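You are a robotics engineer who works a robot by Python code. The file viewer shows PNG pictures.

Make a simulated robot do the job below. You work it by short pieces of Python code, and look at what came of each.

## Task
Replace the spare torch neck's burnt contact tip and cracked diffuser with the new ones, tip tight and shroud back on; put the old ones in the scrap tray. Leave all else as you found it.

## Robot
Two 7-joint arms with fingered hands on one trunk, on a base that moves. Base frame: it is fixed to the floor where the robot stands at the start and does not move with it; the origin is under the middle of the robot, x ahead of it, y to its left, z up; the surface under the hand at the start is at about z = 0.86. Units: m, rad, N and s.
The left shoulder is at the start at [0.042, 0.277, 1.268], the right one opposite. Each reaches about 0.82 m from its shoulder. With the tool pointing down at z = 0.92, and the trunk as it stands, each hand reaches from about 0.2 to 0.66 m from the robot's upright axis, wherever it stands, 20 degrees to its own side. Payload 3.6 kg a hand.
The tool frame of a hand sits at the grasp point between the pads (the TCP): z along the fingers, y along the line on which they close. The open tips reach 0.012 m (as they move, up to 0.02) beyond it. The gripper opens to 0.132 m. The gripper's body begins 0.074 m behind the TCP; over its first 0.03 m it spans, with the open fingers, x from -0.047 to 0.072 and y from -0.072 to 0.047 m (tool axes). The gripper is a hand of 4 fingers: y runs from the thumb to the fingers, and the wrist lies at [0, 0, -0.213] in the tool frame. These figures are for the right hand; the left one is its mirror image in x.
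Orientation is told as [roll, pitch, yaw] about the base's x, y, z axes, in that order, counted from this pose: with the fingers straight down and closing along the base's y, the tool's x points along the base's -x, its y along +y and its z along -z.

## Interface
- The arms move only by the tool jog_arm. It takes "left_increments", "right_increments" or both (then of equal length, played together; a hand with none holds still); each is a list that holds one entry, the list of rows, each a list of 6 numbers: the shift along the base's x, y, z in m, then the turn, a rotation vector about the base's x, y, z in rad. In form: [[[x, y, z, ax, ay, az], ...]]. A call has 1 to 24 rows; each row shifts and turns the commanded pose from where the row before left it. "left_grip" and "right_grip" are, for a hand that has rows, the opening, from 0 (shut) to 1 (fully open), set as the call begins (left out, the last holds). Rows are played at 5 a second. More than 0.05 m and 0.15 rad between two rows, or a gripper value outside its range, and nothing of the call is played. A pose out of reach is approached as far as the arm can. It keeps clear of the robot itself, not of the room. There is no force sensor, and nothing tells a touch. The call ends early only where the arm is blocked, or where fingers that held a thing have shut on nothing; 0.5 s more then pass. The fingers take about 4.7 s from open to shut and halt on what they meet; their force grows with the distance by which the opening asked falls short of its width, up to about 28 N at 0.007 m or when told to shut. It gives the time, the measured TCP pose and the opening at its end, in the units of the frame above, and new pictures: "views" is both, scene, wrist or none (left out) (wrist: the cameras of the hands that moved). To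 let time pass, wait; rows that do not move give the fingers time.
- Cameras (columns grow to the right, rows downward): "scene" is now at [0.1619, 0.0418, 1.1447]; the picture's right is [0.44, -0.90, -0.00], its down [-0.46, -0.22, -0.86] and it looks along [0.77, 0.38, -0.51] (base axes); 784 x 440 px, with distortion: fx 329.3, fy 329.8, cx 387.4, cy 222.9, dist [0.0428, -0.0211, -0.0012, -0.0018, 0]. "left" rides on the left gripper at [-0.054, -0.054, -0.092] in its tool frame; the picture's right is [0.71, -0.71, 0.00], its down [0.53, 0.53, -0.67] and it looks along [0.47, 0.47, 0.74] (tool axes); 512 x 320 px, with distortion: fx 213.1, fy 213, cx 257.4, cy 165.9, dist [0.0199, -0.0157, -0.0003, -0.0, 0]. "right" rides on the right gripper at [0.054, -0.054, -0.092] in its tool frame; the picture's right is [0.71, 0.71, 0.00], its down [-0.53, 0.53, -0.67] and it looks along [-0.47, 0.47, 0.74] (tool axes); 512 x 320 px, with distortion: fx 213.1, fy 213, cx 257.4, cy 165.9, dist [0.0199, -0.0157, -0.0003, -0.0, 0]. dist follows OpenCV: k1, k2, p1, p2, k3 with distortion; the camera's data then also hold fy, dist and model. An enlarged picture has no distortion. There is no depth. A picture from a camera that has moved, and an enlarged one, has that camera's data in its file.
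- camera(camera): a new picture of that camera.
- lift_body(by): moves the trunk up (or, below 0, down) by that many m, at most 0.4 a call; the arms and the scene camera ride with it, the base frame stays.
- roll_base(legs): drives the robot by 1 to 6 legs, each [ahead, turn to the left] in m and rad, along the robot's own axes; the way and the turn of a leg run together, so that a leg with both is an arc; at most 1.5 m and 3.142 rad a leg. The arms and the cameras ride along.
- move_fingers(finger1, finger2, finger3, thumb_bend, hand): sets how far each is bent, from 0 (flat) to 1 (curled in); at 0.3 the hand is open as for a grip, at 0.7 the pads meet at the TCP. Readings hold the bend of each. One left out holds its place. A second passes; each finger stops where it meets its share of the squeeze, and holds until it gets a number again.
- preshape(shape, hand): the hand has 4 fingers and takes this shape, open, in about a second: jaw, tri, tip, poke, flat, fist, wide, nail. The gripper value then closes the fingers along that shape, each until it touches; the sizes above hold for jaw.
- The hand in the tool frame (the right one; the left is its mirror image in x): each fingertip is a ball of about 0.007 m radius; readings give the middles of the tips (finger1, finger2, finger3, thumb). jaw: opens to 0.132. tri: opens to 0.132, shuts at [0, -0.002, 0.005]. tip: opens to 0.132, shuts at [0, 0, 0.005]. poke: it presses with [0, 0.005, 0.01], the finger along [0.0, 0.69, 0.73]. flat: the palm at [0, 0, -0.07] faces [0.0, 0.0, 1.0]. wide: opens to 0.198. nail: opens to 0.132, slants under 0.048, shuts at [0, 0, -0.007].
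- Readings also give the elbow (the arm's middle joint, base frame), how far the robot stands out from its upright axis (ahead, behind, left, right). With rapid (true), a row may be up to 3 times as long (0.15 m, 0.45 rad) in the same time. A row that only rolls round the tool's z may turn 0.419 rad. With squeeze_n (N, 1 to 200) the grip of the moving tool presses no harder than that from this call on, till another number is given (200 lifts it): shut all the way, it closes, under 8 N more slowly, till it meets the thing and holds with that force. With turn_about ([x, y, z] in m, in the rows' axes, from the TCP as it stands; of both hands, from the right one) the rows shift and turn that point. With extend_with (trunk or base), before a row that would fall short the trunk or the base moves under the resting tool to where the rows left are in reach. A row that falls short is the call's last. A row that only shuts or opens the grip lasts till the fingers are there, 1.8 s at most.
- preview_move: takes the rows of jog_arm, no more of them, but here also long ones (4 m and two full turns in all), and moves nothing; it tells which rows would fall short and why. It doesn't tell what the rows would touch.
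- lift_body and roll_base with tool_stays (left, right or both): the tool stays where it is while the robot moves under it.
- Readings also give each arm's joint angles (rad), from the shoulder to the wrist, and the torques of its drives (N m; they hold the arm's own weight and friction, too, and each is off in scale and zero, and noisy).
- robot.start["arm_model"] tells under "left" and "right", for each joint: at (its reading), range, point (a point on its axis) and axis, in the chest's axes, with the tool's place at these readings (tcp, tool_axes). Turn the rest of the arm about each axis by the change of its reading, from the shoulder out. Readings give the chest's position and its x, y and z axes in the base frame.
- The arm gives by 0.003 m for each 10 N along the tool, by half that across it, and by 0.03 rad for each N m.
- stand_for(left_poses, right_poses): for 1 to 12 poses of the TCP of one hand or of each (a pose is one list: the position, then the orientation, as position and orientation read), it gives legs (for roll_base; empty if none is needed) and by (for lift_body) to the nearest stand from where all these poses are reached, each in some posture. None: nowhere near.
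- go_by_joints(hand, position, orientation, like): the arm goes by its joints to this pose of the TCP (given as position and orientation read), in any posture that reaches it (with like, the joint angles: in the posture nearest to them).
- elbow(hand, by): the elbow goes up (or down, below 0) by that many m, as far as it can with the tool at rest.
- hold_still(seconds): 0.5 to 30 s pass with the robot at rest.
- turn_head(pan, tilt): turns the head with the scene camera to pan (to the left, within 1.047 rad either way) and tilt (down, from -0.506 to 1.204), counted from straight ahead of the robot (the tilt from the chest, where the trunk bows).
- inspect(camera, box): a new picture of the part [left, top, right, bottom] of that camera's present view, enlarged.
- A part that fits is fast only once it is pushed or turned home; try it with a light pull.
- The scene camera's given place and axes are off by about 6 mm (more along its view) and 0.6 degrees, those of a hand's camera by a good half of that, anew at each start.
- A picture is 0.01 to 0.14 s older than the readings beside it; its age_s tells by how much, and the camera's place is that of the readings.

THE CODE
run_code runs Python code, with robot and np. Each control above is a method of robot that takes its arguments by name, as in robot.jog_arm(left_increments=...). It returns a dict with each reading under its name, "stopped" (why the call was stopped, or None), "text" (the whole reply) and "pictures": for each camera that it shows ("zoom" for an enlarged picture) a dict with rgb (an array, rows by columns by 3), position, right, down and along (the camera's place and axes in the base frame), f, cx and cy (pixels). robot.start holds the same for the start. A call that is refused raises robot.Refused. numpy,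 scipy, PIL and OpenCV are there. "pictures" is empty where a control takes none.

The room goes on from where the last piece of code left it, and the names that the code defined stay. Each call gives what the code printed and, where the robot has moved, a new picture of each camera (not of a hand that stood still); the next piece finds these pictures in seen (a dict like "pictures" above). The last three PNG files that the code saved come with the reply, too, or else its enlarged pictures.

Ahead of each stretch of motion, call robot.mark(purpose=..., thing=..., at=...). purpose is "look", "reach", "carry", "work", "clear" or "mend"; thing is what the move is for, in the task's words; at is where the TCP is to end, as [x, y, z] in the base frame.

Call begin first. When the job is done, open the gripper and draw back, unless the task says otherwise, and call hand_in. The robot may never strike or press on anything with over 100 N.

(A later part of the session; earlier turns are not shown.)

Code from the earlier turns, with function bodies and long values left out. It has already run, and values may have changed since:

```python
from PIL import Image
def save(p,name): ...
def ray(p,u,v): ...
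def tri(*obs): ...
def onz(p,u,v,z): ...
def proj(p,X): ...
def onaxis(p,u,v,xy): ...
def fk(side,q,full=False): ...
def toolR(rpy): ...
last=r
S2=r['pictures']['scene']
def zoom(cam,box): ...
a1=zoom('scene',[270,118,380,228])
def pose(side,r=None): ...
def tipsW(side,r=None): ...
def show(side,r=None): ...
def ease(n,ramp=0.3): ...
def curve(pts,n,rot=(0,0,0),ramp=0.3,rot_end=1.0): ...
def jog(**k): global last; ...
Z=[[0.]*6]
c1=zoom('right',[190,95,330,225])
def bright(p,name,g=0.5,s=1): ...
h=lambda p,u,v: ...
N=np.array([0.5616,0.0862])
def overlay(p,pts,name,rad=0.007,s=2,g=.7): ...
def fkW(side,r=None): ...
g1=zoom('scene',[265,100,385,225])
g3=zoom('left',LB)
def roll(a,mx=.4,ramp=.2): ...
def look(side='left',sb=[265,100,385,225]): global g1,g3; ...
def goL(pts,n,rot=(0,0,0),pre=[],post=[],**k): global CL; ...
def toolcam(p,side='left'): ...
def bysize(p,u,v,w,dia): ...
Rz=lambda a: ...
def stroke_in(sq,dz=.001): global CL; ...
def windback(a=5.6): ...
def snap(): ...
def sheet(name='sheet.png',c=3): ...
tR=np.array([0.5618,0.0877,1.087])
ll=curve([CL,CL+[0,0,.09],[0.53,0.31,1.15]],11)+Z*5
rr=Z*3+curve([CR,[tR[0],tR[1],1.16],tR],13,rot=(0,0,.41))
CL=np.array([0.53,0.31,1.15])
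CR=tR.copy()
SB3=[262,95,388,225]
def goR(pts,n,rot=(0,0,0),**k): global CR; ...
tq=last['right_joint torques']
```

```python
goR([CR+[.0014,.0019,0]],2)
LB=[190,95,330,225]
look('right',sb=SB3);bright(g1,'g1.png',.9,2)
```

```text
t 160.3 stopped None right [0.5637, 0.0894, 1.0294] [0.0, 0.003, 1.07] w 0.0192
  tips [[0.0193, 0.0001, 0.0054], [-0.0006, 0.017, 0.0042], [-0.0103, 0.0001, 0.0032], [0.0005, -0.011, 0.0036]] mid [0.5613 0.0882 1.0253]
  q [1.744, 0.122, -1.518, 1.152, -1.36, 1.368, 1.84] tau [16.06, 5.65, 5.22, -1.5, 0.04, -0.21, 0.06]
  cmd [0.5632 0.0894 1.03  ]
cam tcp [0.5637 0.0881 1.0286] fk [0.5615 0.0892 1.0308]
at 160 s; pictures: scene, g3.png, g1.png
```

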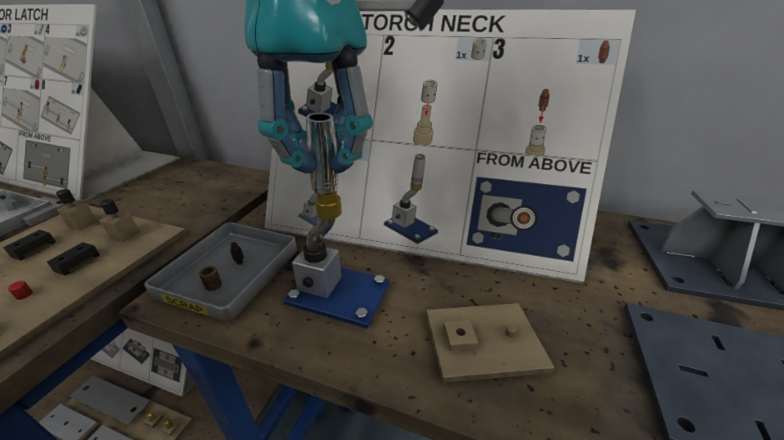

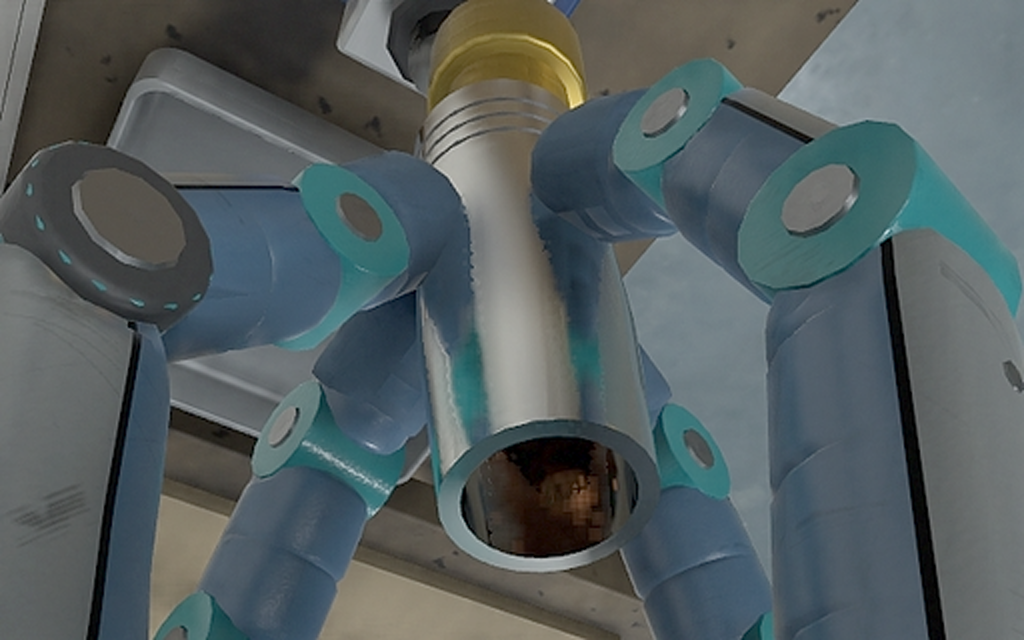

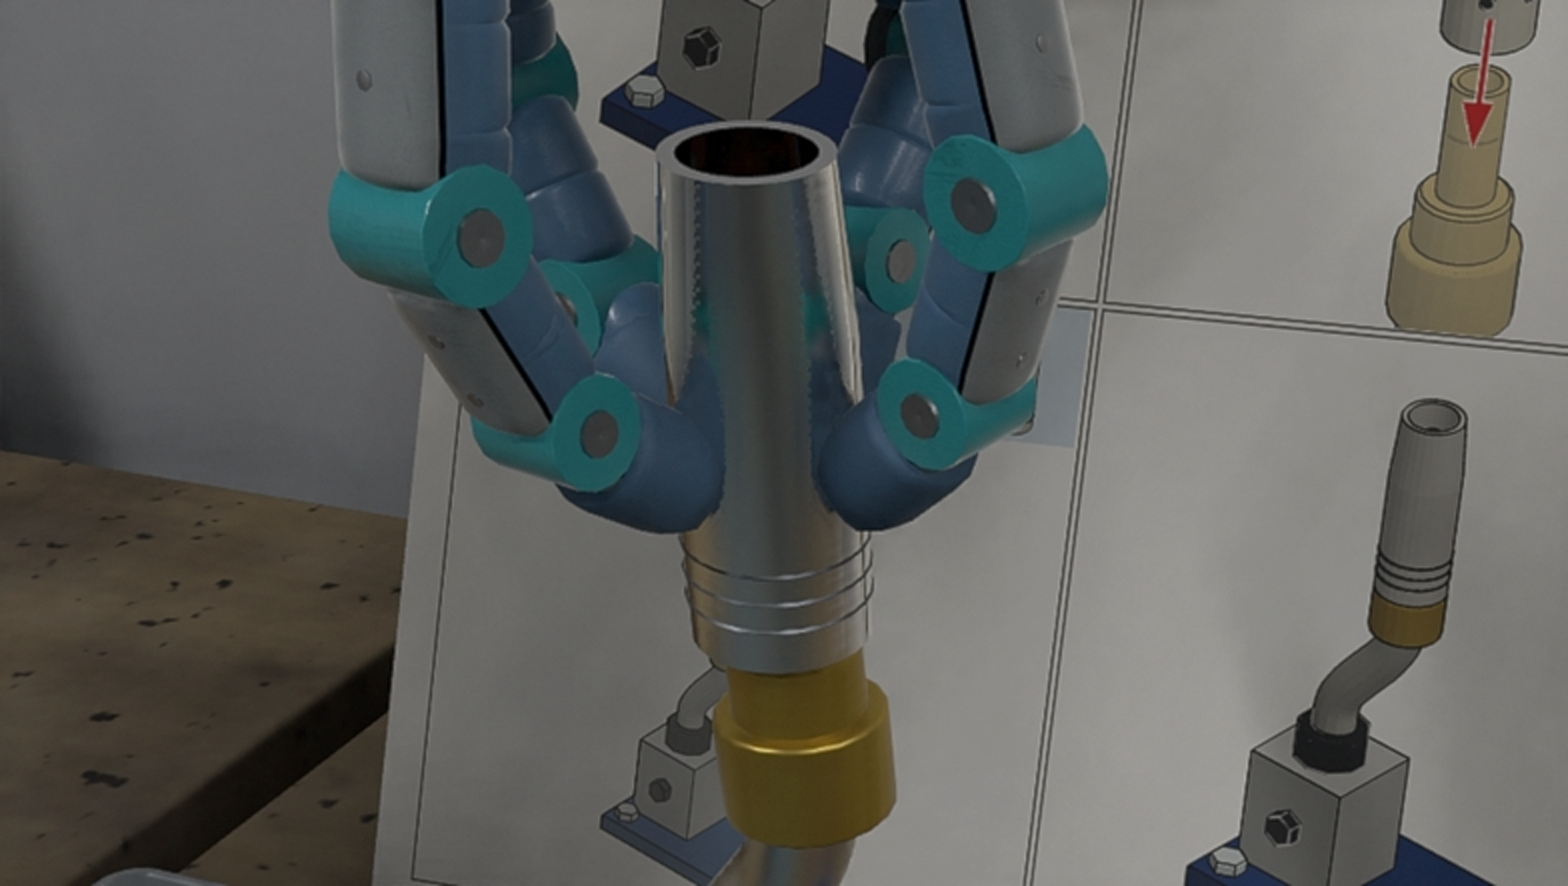

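```python
goR([CR+[.0013,.0005,0]],3,rot=(-.048,.045,0))
look('right',sb=SB3);bright(g1,'g1.png',.9,2)
```

```text
t 161.2 stopped None right [0.5651, 0.0898, 1.029] [0.017, 0.066, 1.072] w 0.0192
  tips [[0.0193, 0.0001, 0.0054], [-0.0006, 0.017, 0.0042], [-0.0103, 0.0001, 0.0032], [0.0005, -0.011, 0.0036]] mid [0.5625 0.0884 1.0251]
  q [1.749, 0.066, -1.515, 1.035, -1.319, 1.443, 1.775] tau [16.16, 5.76, 4.52, -1.17, 0.07, 0.19, 0.03]
  cmd [0.5645 0.0899 1.03  ]
cam tcp [0.5649 0.089  1.0296] fk [0.5629 0.0901 1.0318]
at 161 s; pictures: scene, right, g3.png, g1.png
```

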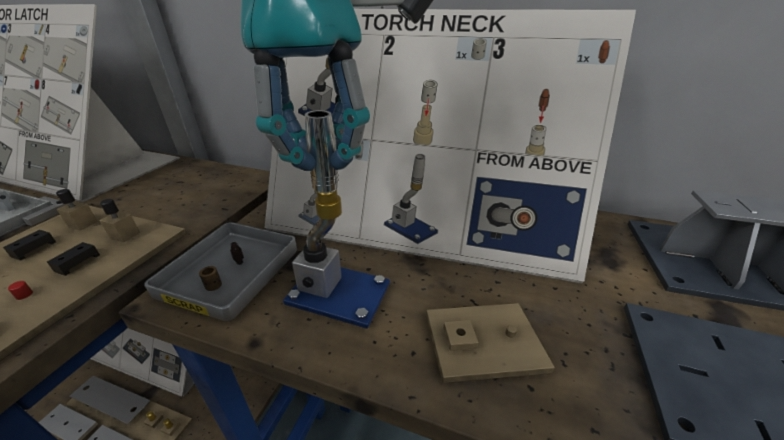

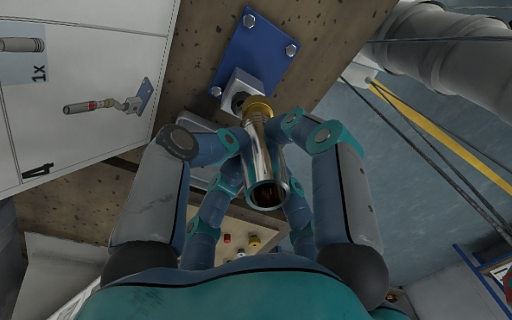

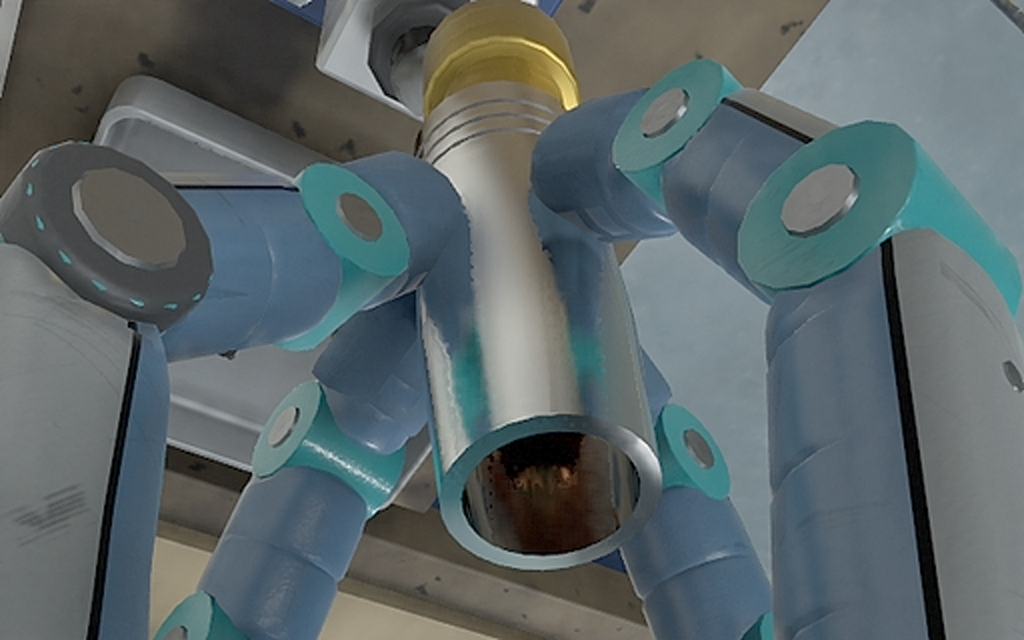

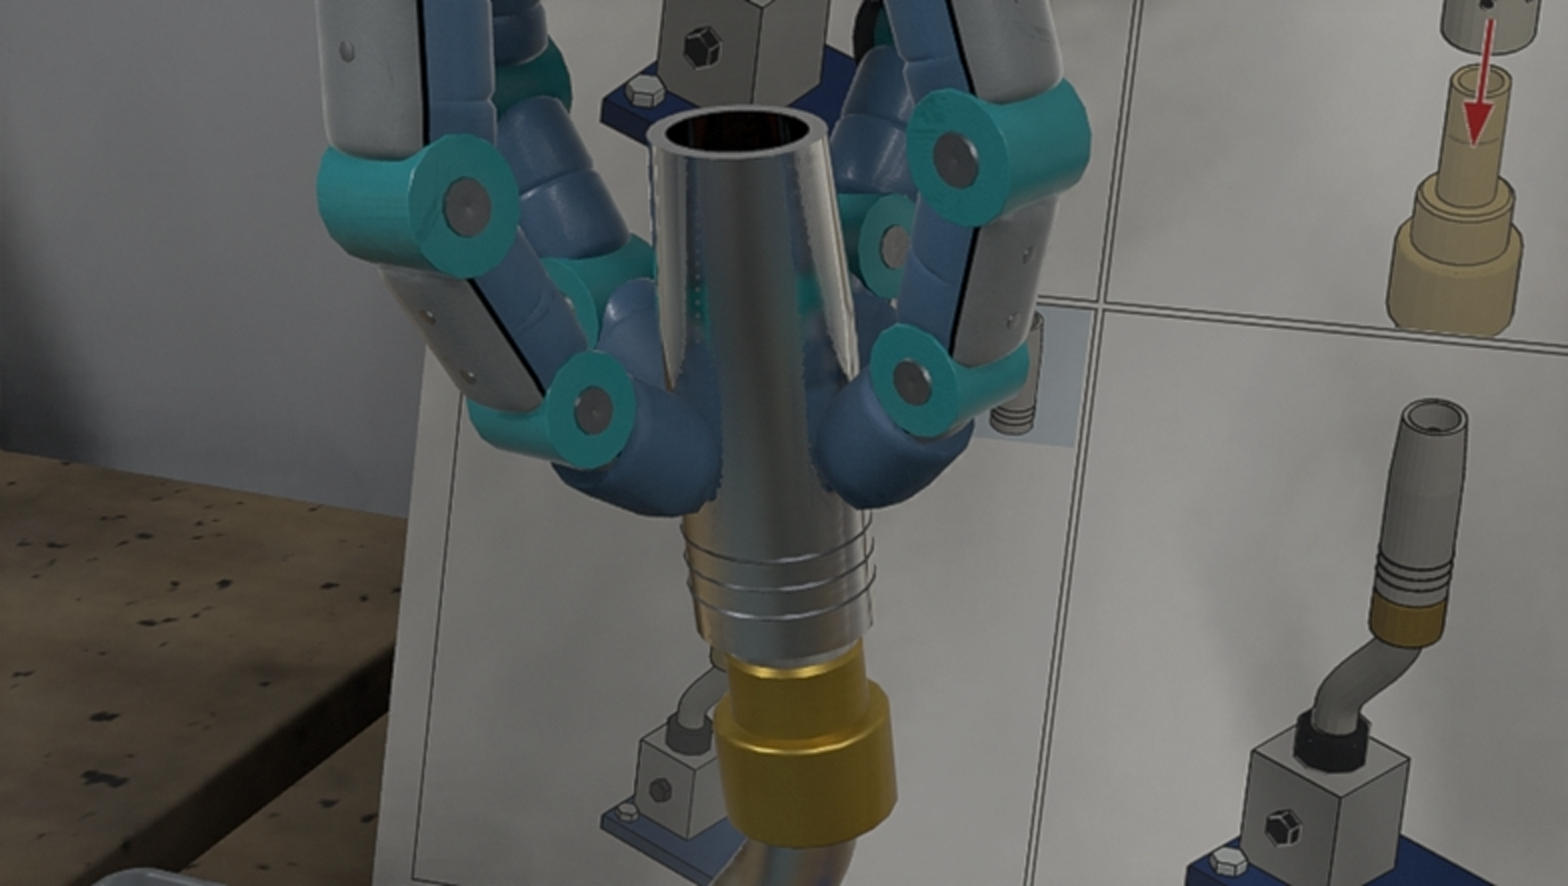

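```python
def lat(p,u,v,z):
    X=onz(p,u,v,z);return X,round(float((X[:2]-N)@[.96,.29])*1000,2)
print('at first grip: mouth',lat(c1,256,249.5,1.048),'collar',lat(c1,251.5,48,.980))
print('now: mouth',lat(*h(g3,552,492),1.0605),'collar',lat(*h(g3,501,100),.980))
print(onaxis(*h(g1,738,131),N),onaxis(*h(g1,786,624),N))
```

```text
at first grip: mouth (array([0.5618, 0.0865, 1.048 ]), 0.28) collar (array([0.5637, 0.0823, 0.98  ]), 0.88)
now: mouth (array([0.5629, 0.0854, 1.0605]), 1.02) collar (array([0.5621, 0.0872, 0.98  ]), 0.77)
(1.0608, -0.0008) (0.996, 0.0005)
at 161 s; pictures: none, as the robot has not moved
```

```python
goR([CR+[-.0002,-.0004,-.001],CR+[-.0002,-.0004,-.006]],3)
look('right',sb=SB3);bright(g1,'g1.png',.9,2)
```

```text
t 162.1 stopped None right [0.5634, 0.0893, 1.023] [0.017, 0.066, 1.072] w 0.0192
  tips [[0.0193, 0.0001, 0.0054], [-0.0006, 0.017, 0.0042], [-0.0103, 0.0001, 0.0032], [0.0005, -0.011, 0.0036]] mid [0.5608 0.0879 1.0191]
  q [1.738, 0.065, -1.522, 1.037, -1.325, 1.433, 1.777] tau [14.99, 5.72, 4.45, -0.86, -0.2, 0.04, 0.05]
  cmd [0.5643 0.0895 1.024 ]
cam tcp [0.5642 0.0883 1.0241] fk [0.563  0.0888 1.0253]
at 162 s; pictures: scene, right, g3.png, g1.png
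```

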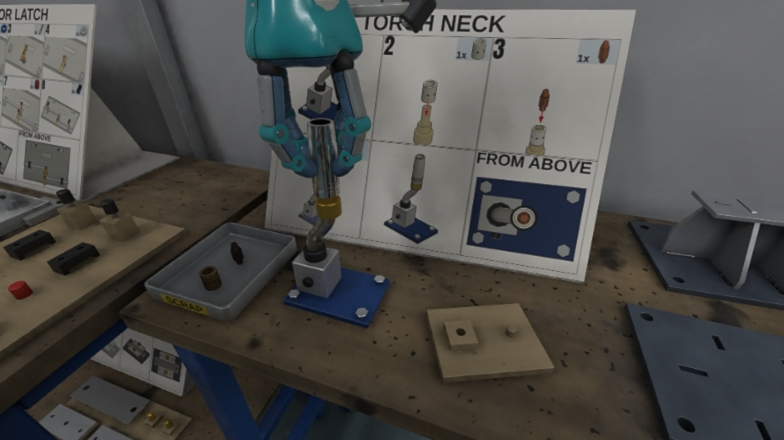

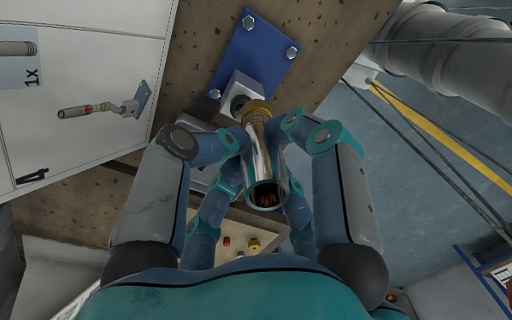

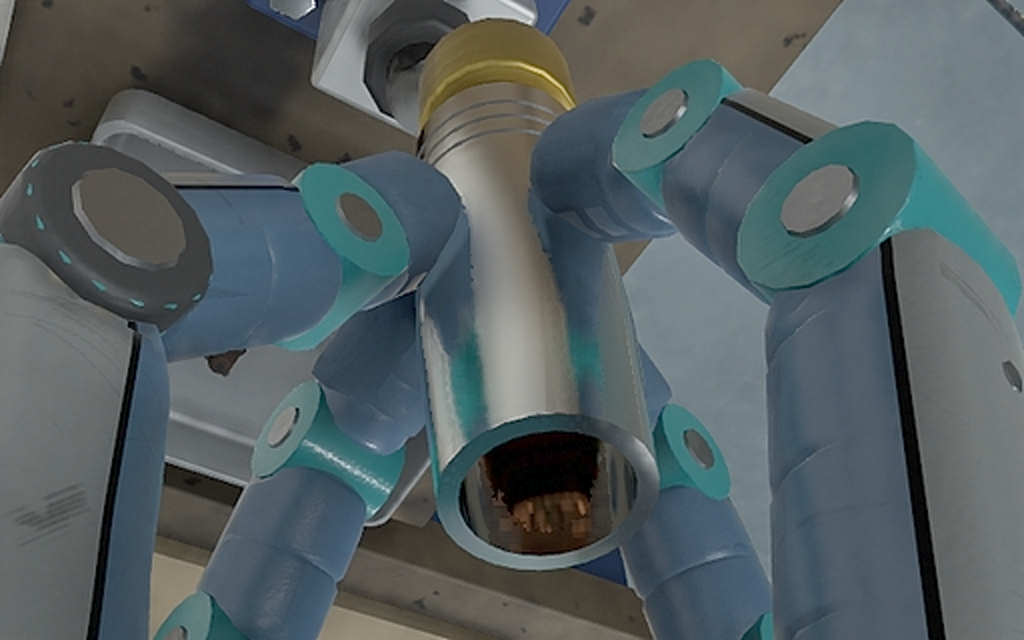

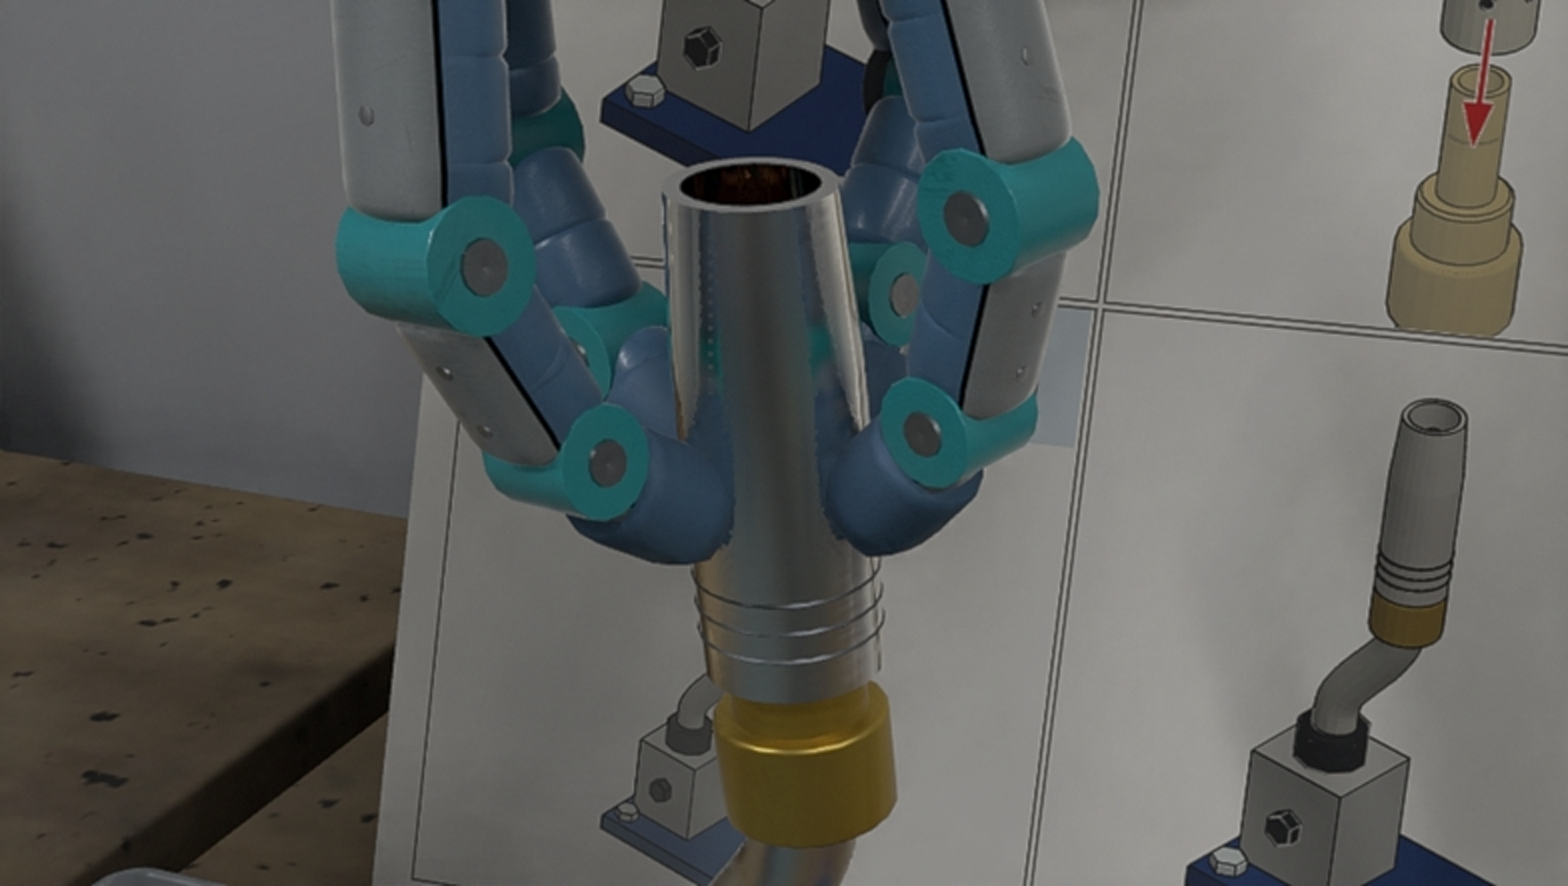

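```python
goR([CR+[-.0001,.0003,-.012]],5)
look('right',sb=SB3);bright(g1,'g1.png',.9,2)
```

```text
t 163.4 stopped None right [0.5638, 0.0892, 1.0158] [0.016, 0.067, 1.071] w 0.0192
  tips [[0.0193, 0.0001, 0.0054], [-0.0006, 0.017, 0.0042], [-0.0103, 0.0001, 0.0032], [0.0005, -0.011, 0.0036]] mid [0.5612 0.0878 1.0119]
  q [1.728, 0.054, -1.531, 1.026, -1.332, 1.424, 1.773] tau [11.25, 4.84, 2.29, -0.54, -0.29, -0.38, 0.05]
  cmd [0.5642 0.0898 1.012 ]
cam tcp [0.5638 0.0896 1.0162] fk [0.5622 0.0903 1.0177]
at 163 s; pictures: scene, right, g3.png, g1.png
```

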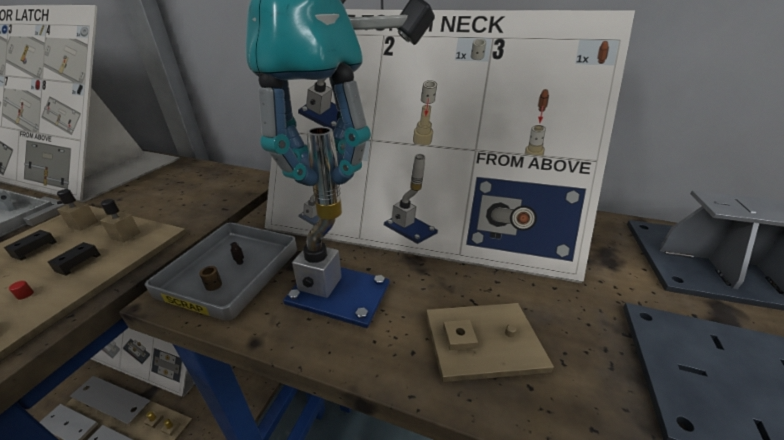

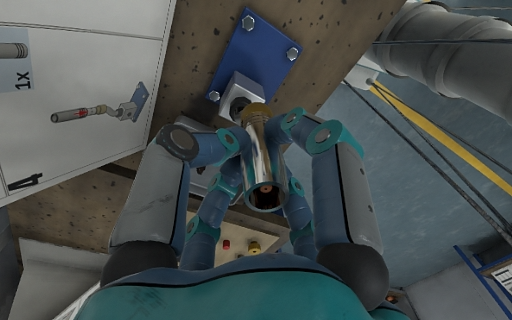

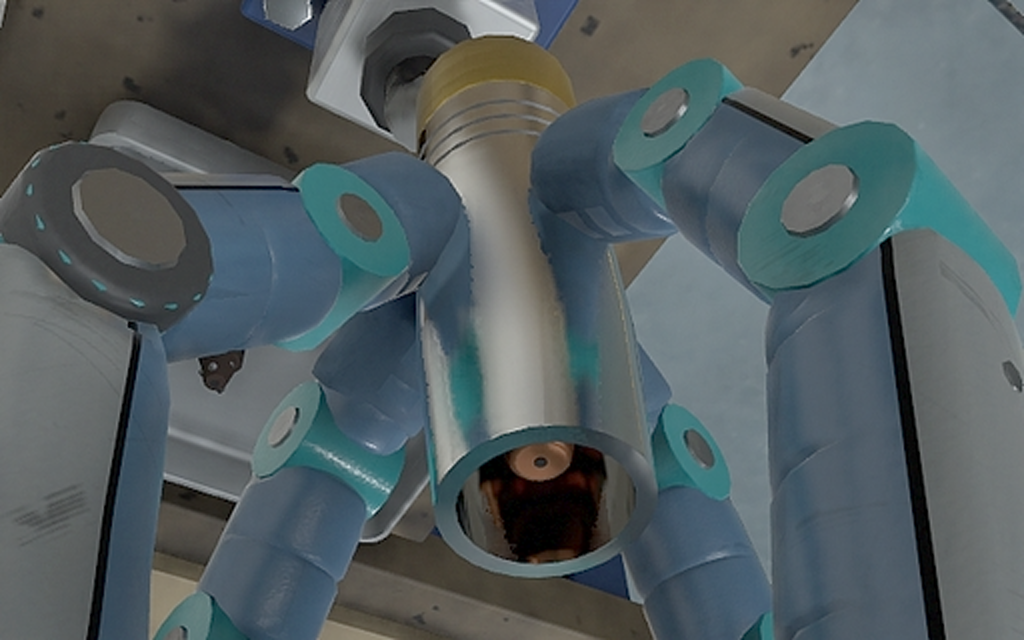

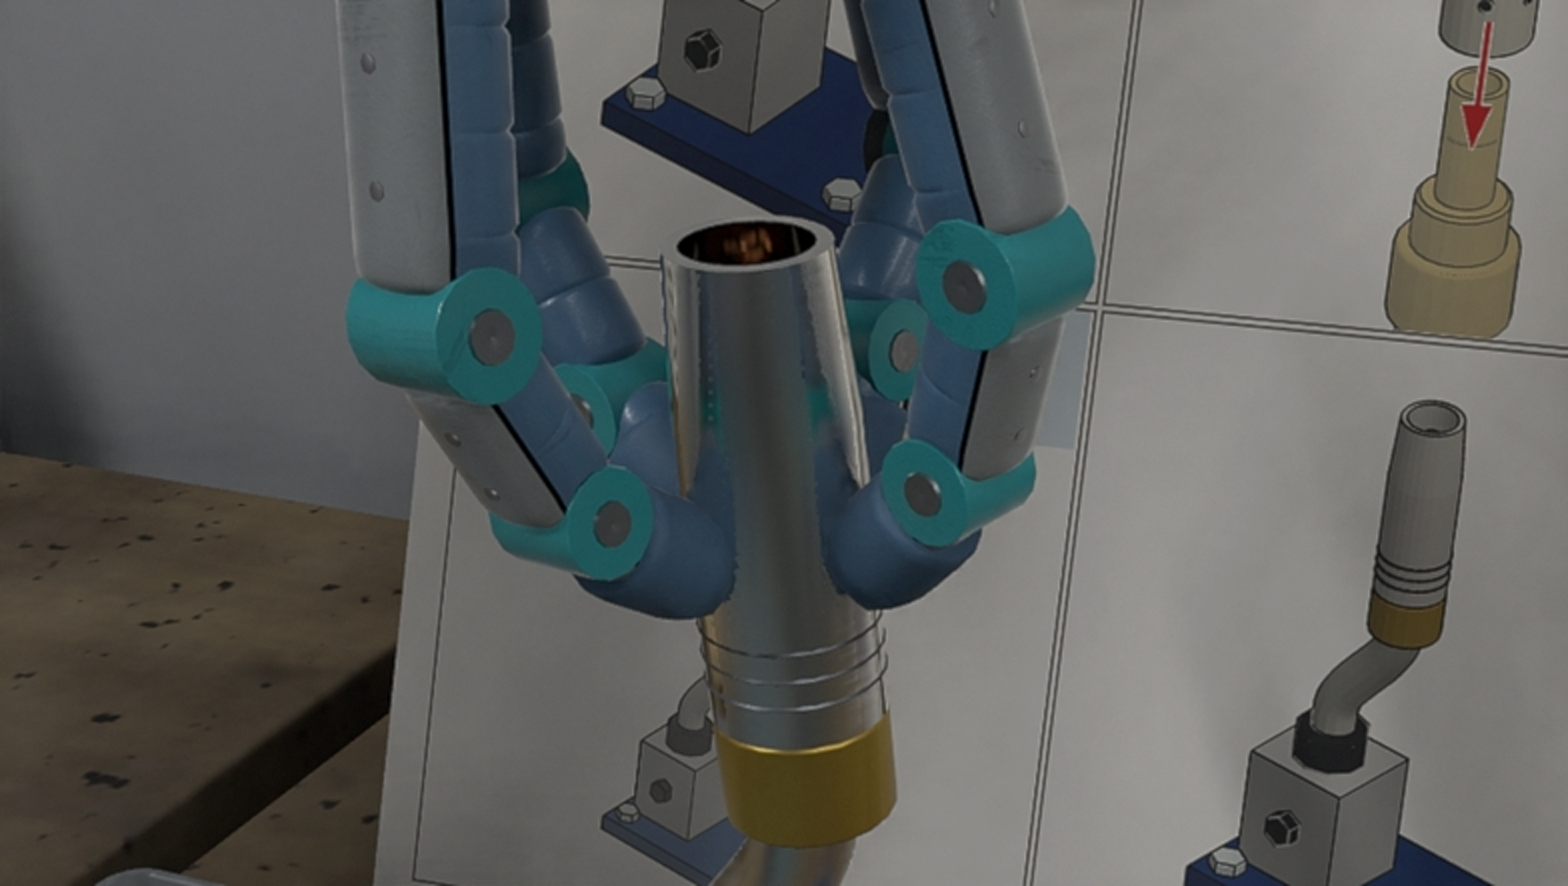

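```python
print('mouth',onaxis(*h(g1,747,243),N),'at start',onaxis(a1,372,50,N))
g_press=g1
goR([CR+[0,0,.006]],4)
look('right',sb=SB3);bright(g1,'g1.png',.9,2)
```

```text
mouth (1.0478, -0.0002) at start (1.0477, -0.0004)
t 164.5 stopped None right [0.5636, 0.0896, 1.0167] [0.018, 0.067, 1.072] w 0.0192
  tips [[0.0193, 0.0001, 0.0054], [-0.0006, 0.017, 0.0042], [-0.0103, 0.0001, 0.0032], [0.0005, -0.011, 0.0036]] mid [0.561  0.0882 1.0128]
  q [1.73, 0.056, -1.529, 1.03, -1.33, 1.426, 1.775] tau [15.86, 6.89, 4.47, -1.22, -0.39, -0.09, 0.08]
  cmd [0.5642 0.0898 1.018 ]
cam tcp [0.563  0.0882 1.0162] fk [0.5614 0.0897 1.0187]
at 165 s; pictures: scene, g3.png, g1.png
```

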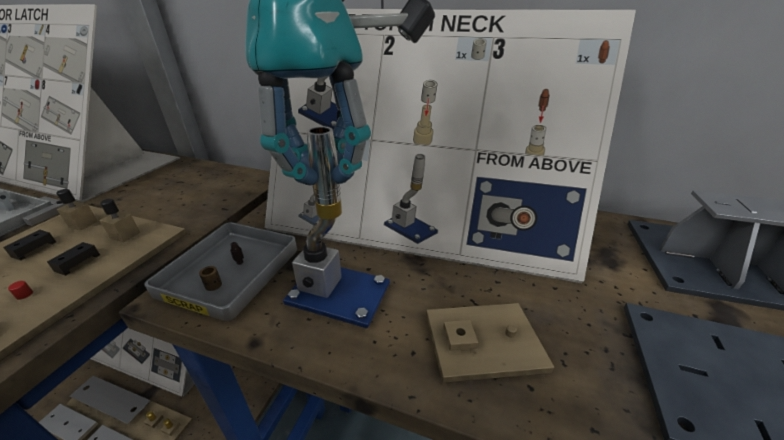

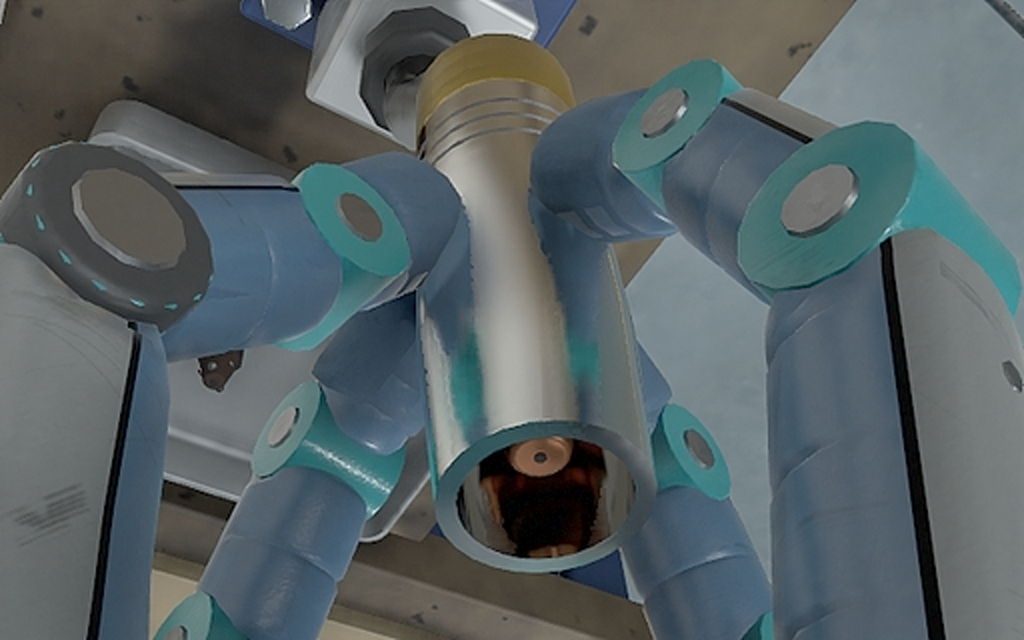

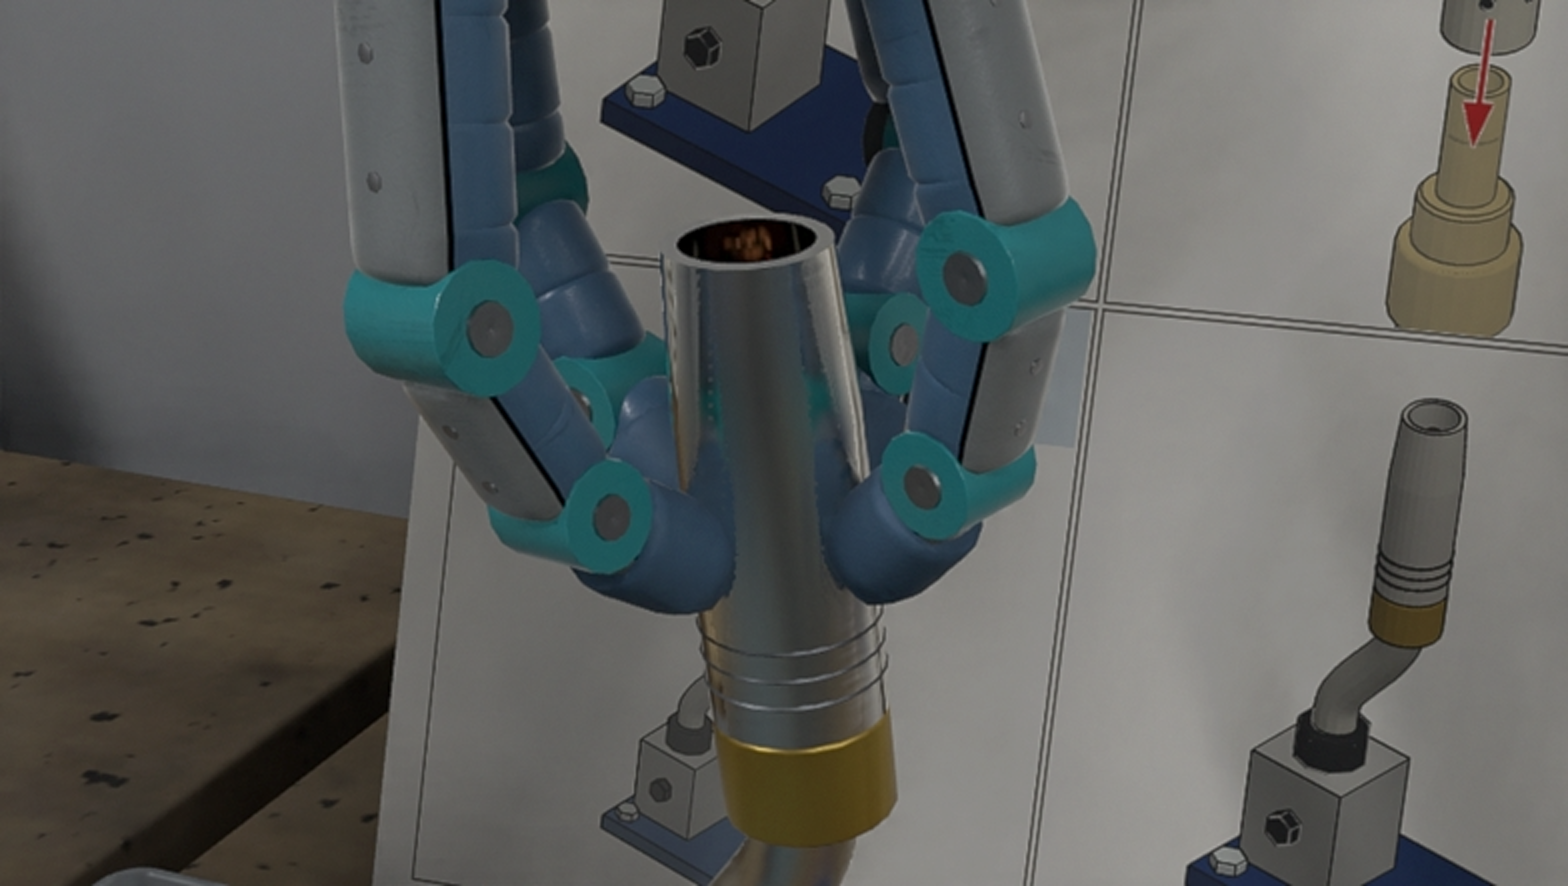

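```python
goR([CR+[0,0,.0009]],2)
look('right',sb=SB3);bright(g1,'g1.png',.9,2)
```

```text
t 165.3 stopped None right [0.5636, 0.0896, 1.0169] [0.018, 0.067, 1.072] w 0.0188
  tips [[0.0193, 0.0001, 0.0054], [-0.0006, 0.017, 0.0042], [-0.0103, 0.0001, 0.0032], [-0.0008, -0.0109, 0.004]] mid [0.5611 0.0885 1.0129]
  q [1.73, 0.058, -1.529, 1.031, -1.33, 1.426, 1.775] tau [16.85, 7.99, 4.76, -1.38, -0.4, -0.08, 0.06]
  cmd [0.5642 0.0898 1.0189]
cam tcp [0.563  0.0881 1.0164] fk [0.562  0.0892 1.019 ]
at 165 s; pictures: scene, g3.png, g1.png
```

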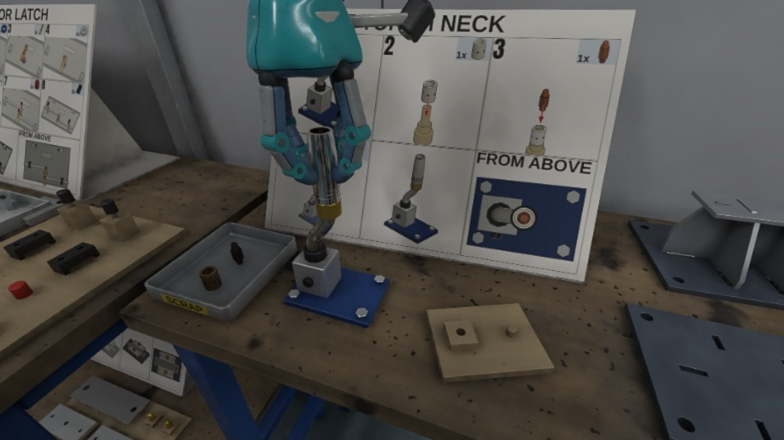

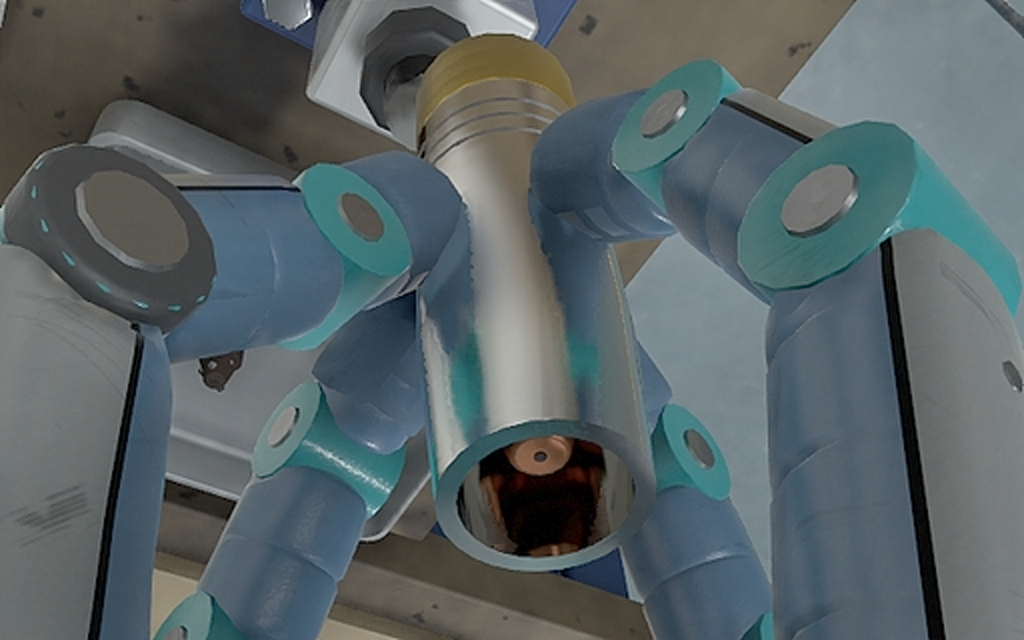

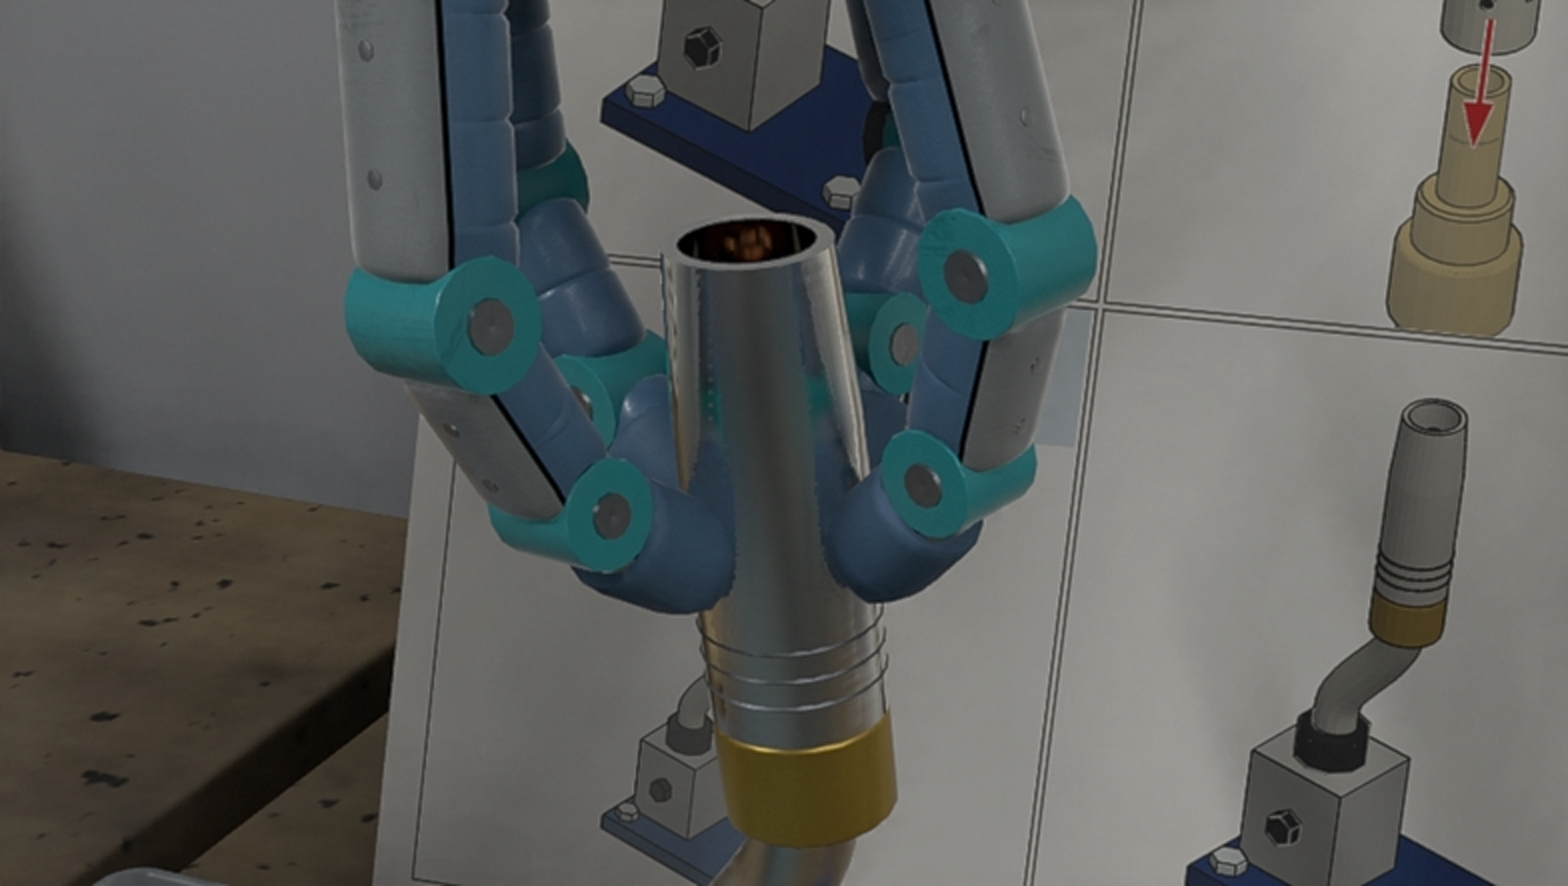

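```python
end=[0.52,-0.13,1.19]
robot.mark(purpose='clear',thing='shroud',at=end)
jog(right=[[0,0,-.002,0,0,0]]+Z,right_grip=0.36);CR=CR+[0,0,-.002];show('right')
goR([CR+[0,0,.13],end],11,rot=(.048,-.045,0),right_grip=0.6)
print(last['right_grip_width'],last['left_grip_width'])
v1=zoom('scene',[270,118,380,228]);v2=zoom('scene',[140,205,400,330])
Image.fromarray(np.vstack([a1['rgb'],v1['rgb']])).save('final_neck.png');bright(v2,'final_tray.png',.8)
S3=robot.camera(camera='scene')['pictures']['scene']
Image.fromarray(np.clip(3*np.abs(S3['rgb'].astype(int)-S2['rgb']),0,255).astype(np.uint8)).save('diff.png')
```

```text
t 166.2 stopped None right [0.5656, 0.0893, 1.0156] [0.015, 0.067, 1.069] w 0.0344
  tips [[0.0247, 0.0, 0.0049], [-0.0003, 0.0243, 0.0037], [-0.0193, -0.0001, 0.0042], [0.0001, -0.0195, 0.0038]] mid [0.5638 0.0885 1.0116]
  q [1.728, 0.058, -1.531, 1.03, -1.333, 1.422, 1.773] tau [14.35, 5.02, 4.53, -1.24, 0.05, 0.04, 0.02]
t 168.9 stopped None right [0.5207, -0.1309, 1.1898] [-0.001, 0.001, 1.075] w 0.0783
  tips [[0.0461, 0.0002, 0.0048], [0.0, 0.0452, 0.0059], [-0.0458, -0.0003, 0.0048], [-0.0001, -0.0456, 0.0056]] mid [ 0.5208 -0.131   1.1845]
  q [1.834, 0.927, -1.33, 1.888, -1.169, 1.574, 1.847] tau [13.75, 3.36, 5.22, -1.36, 0.15, 0.24, 0.04]
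  cmd [ 0.52 -0.13  1.19]
0.0783 0.0293
at 169 s; pictures: scene, right, final_neck.png, final_tray.png, diff.png
```

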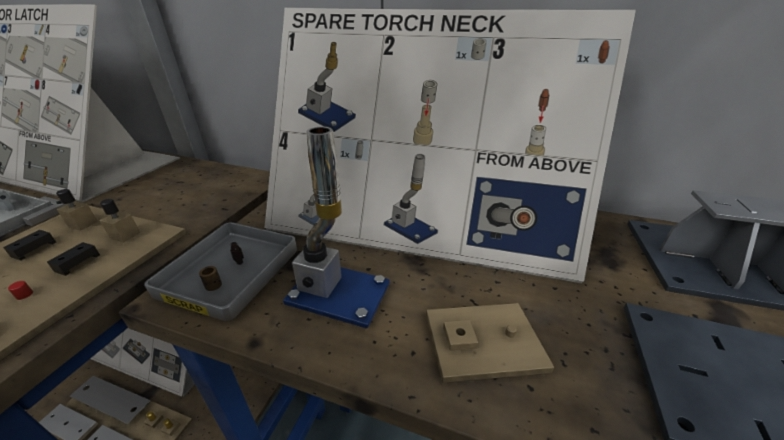

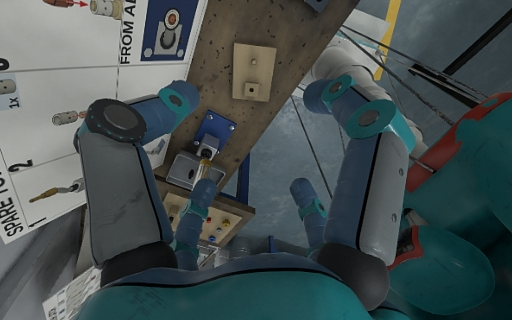

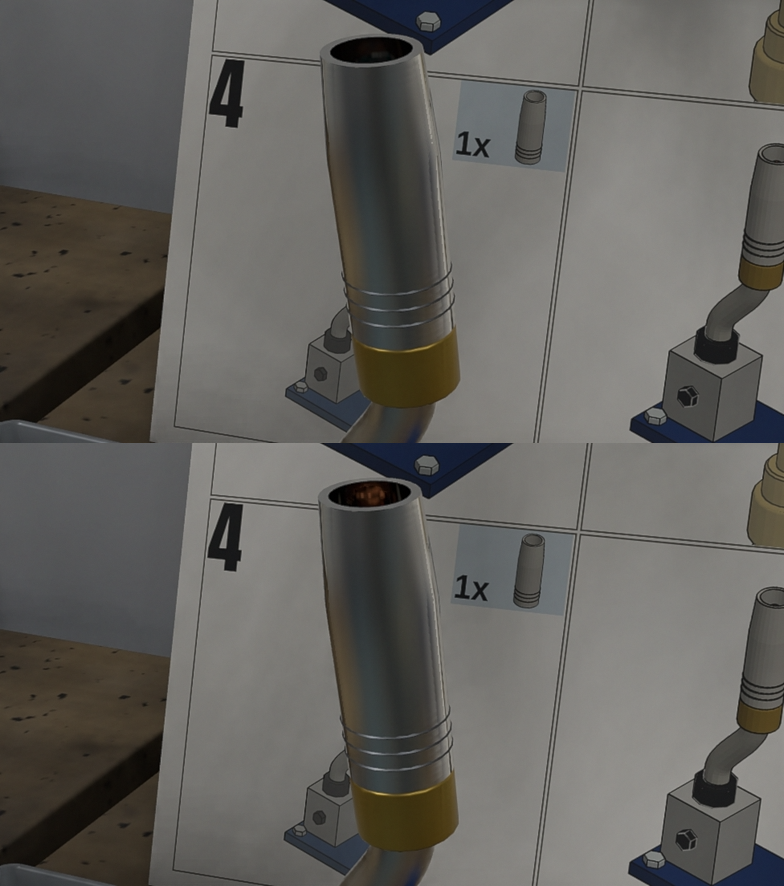

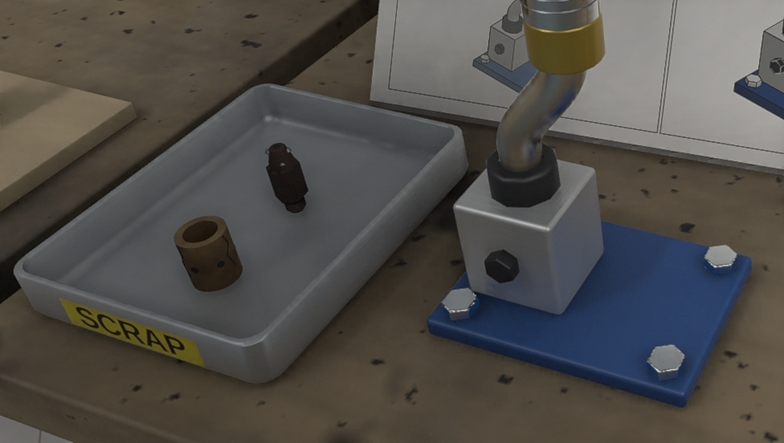

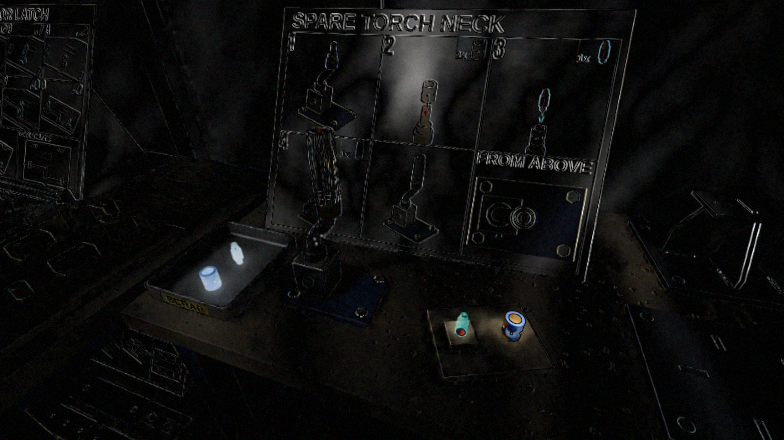

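Request:
hand_in()

```text
Handed in.
```

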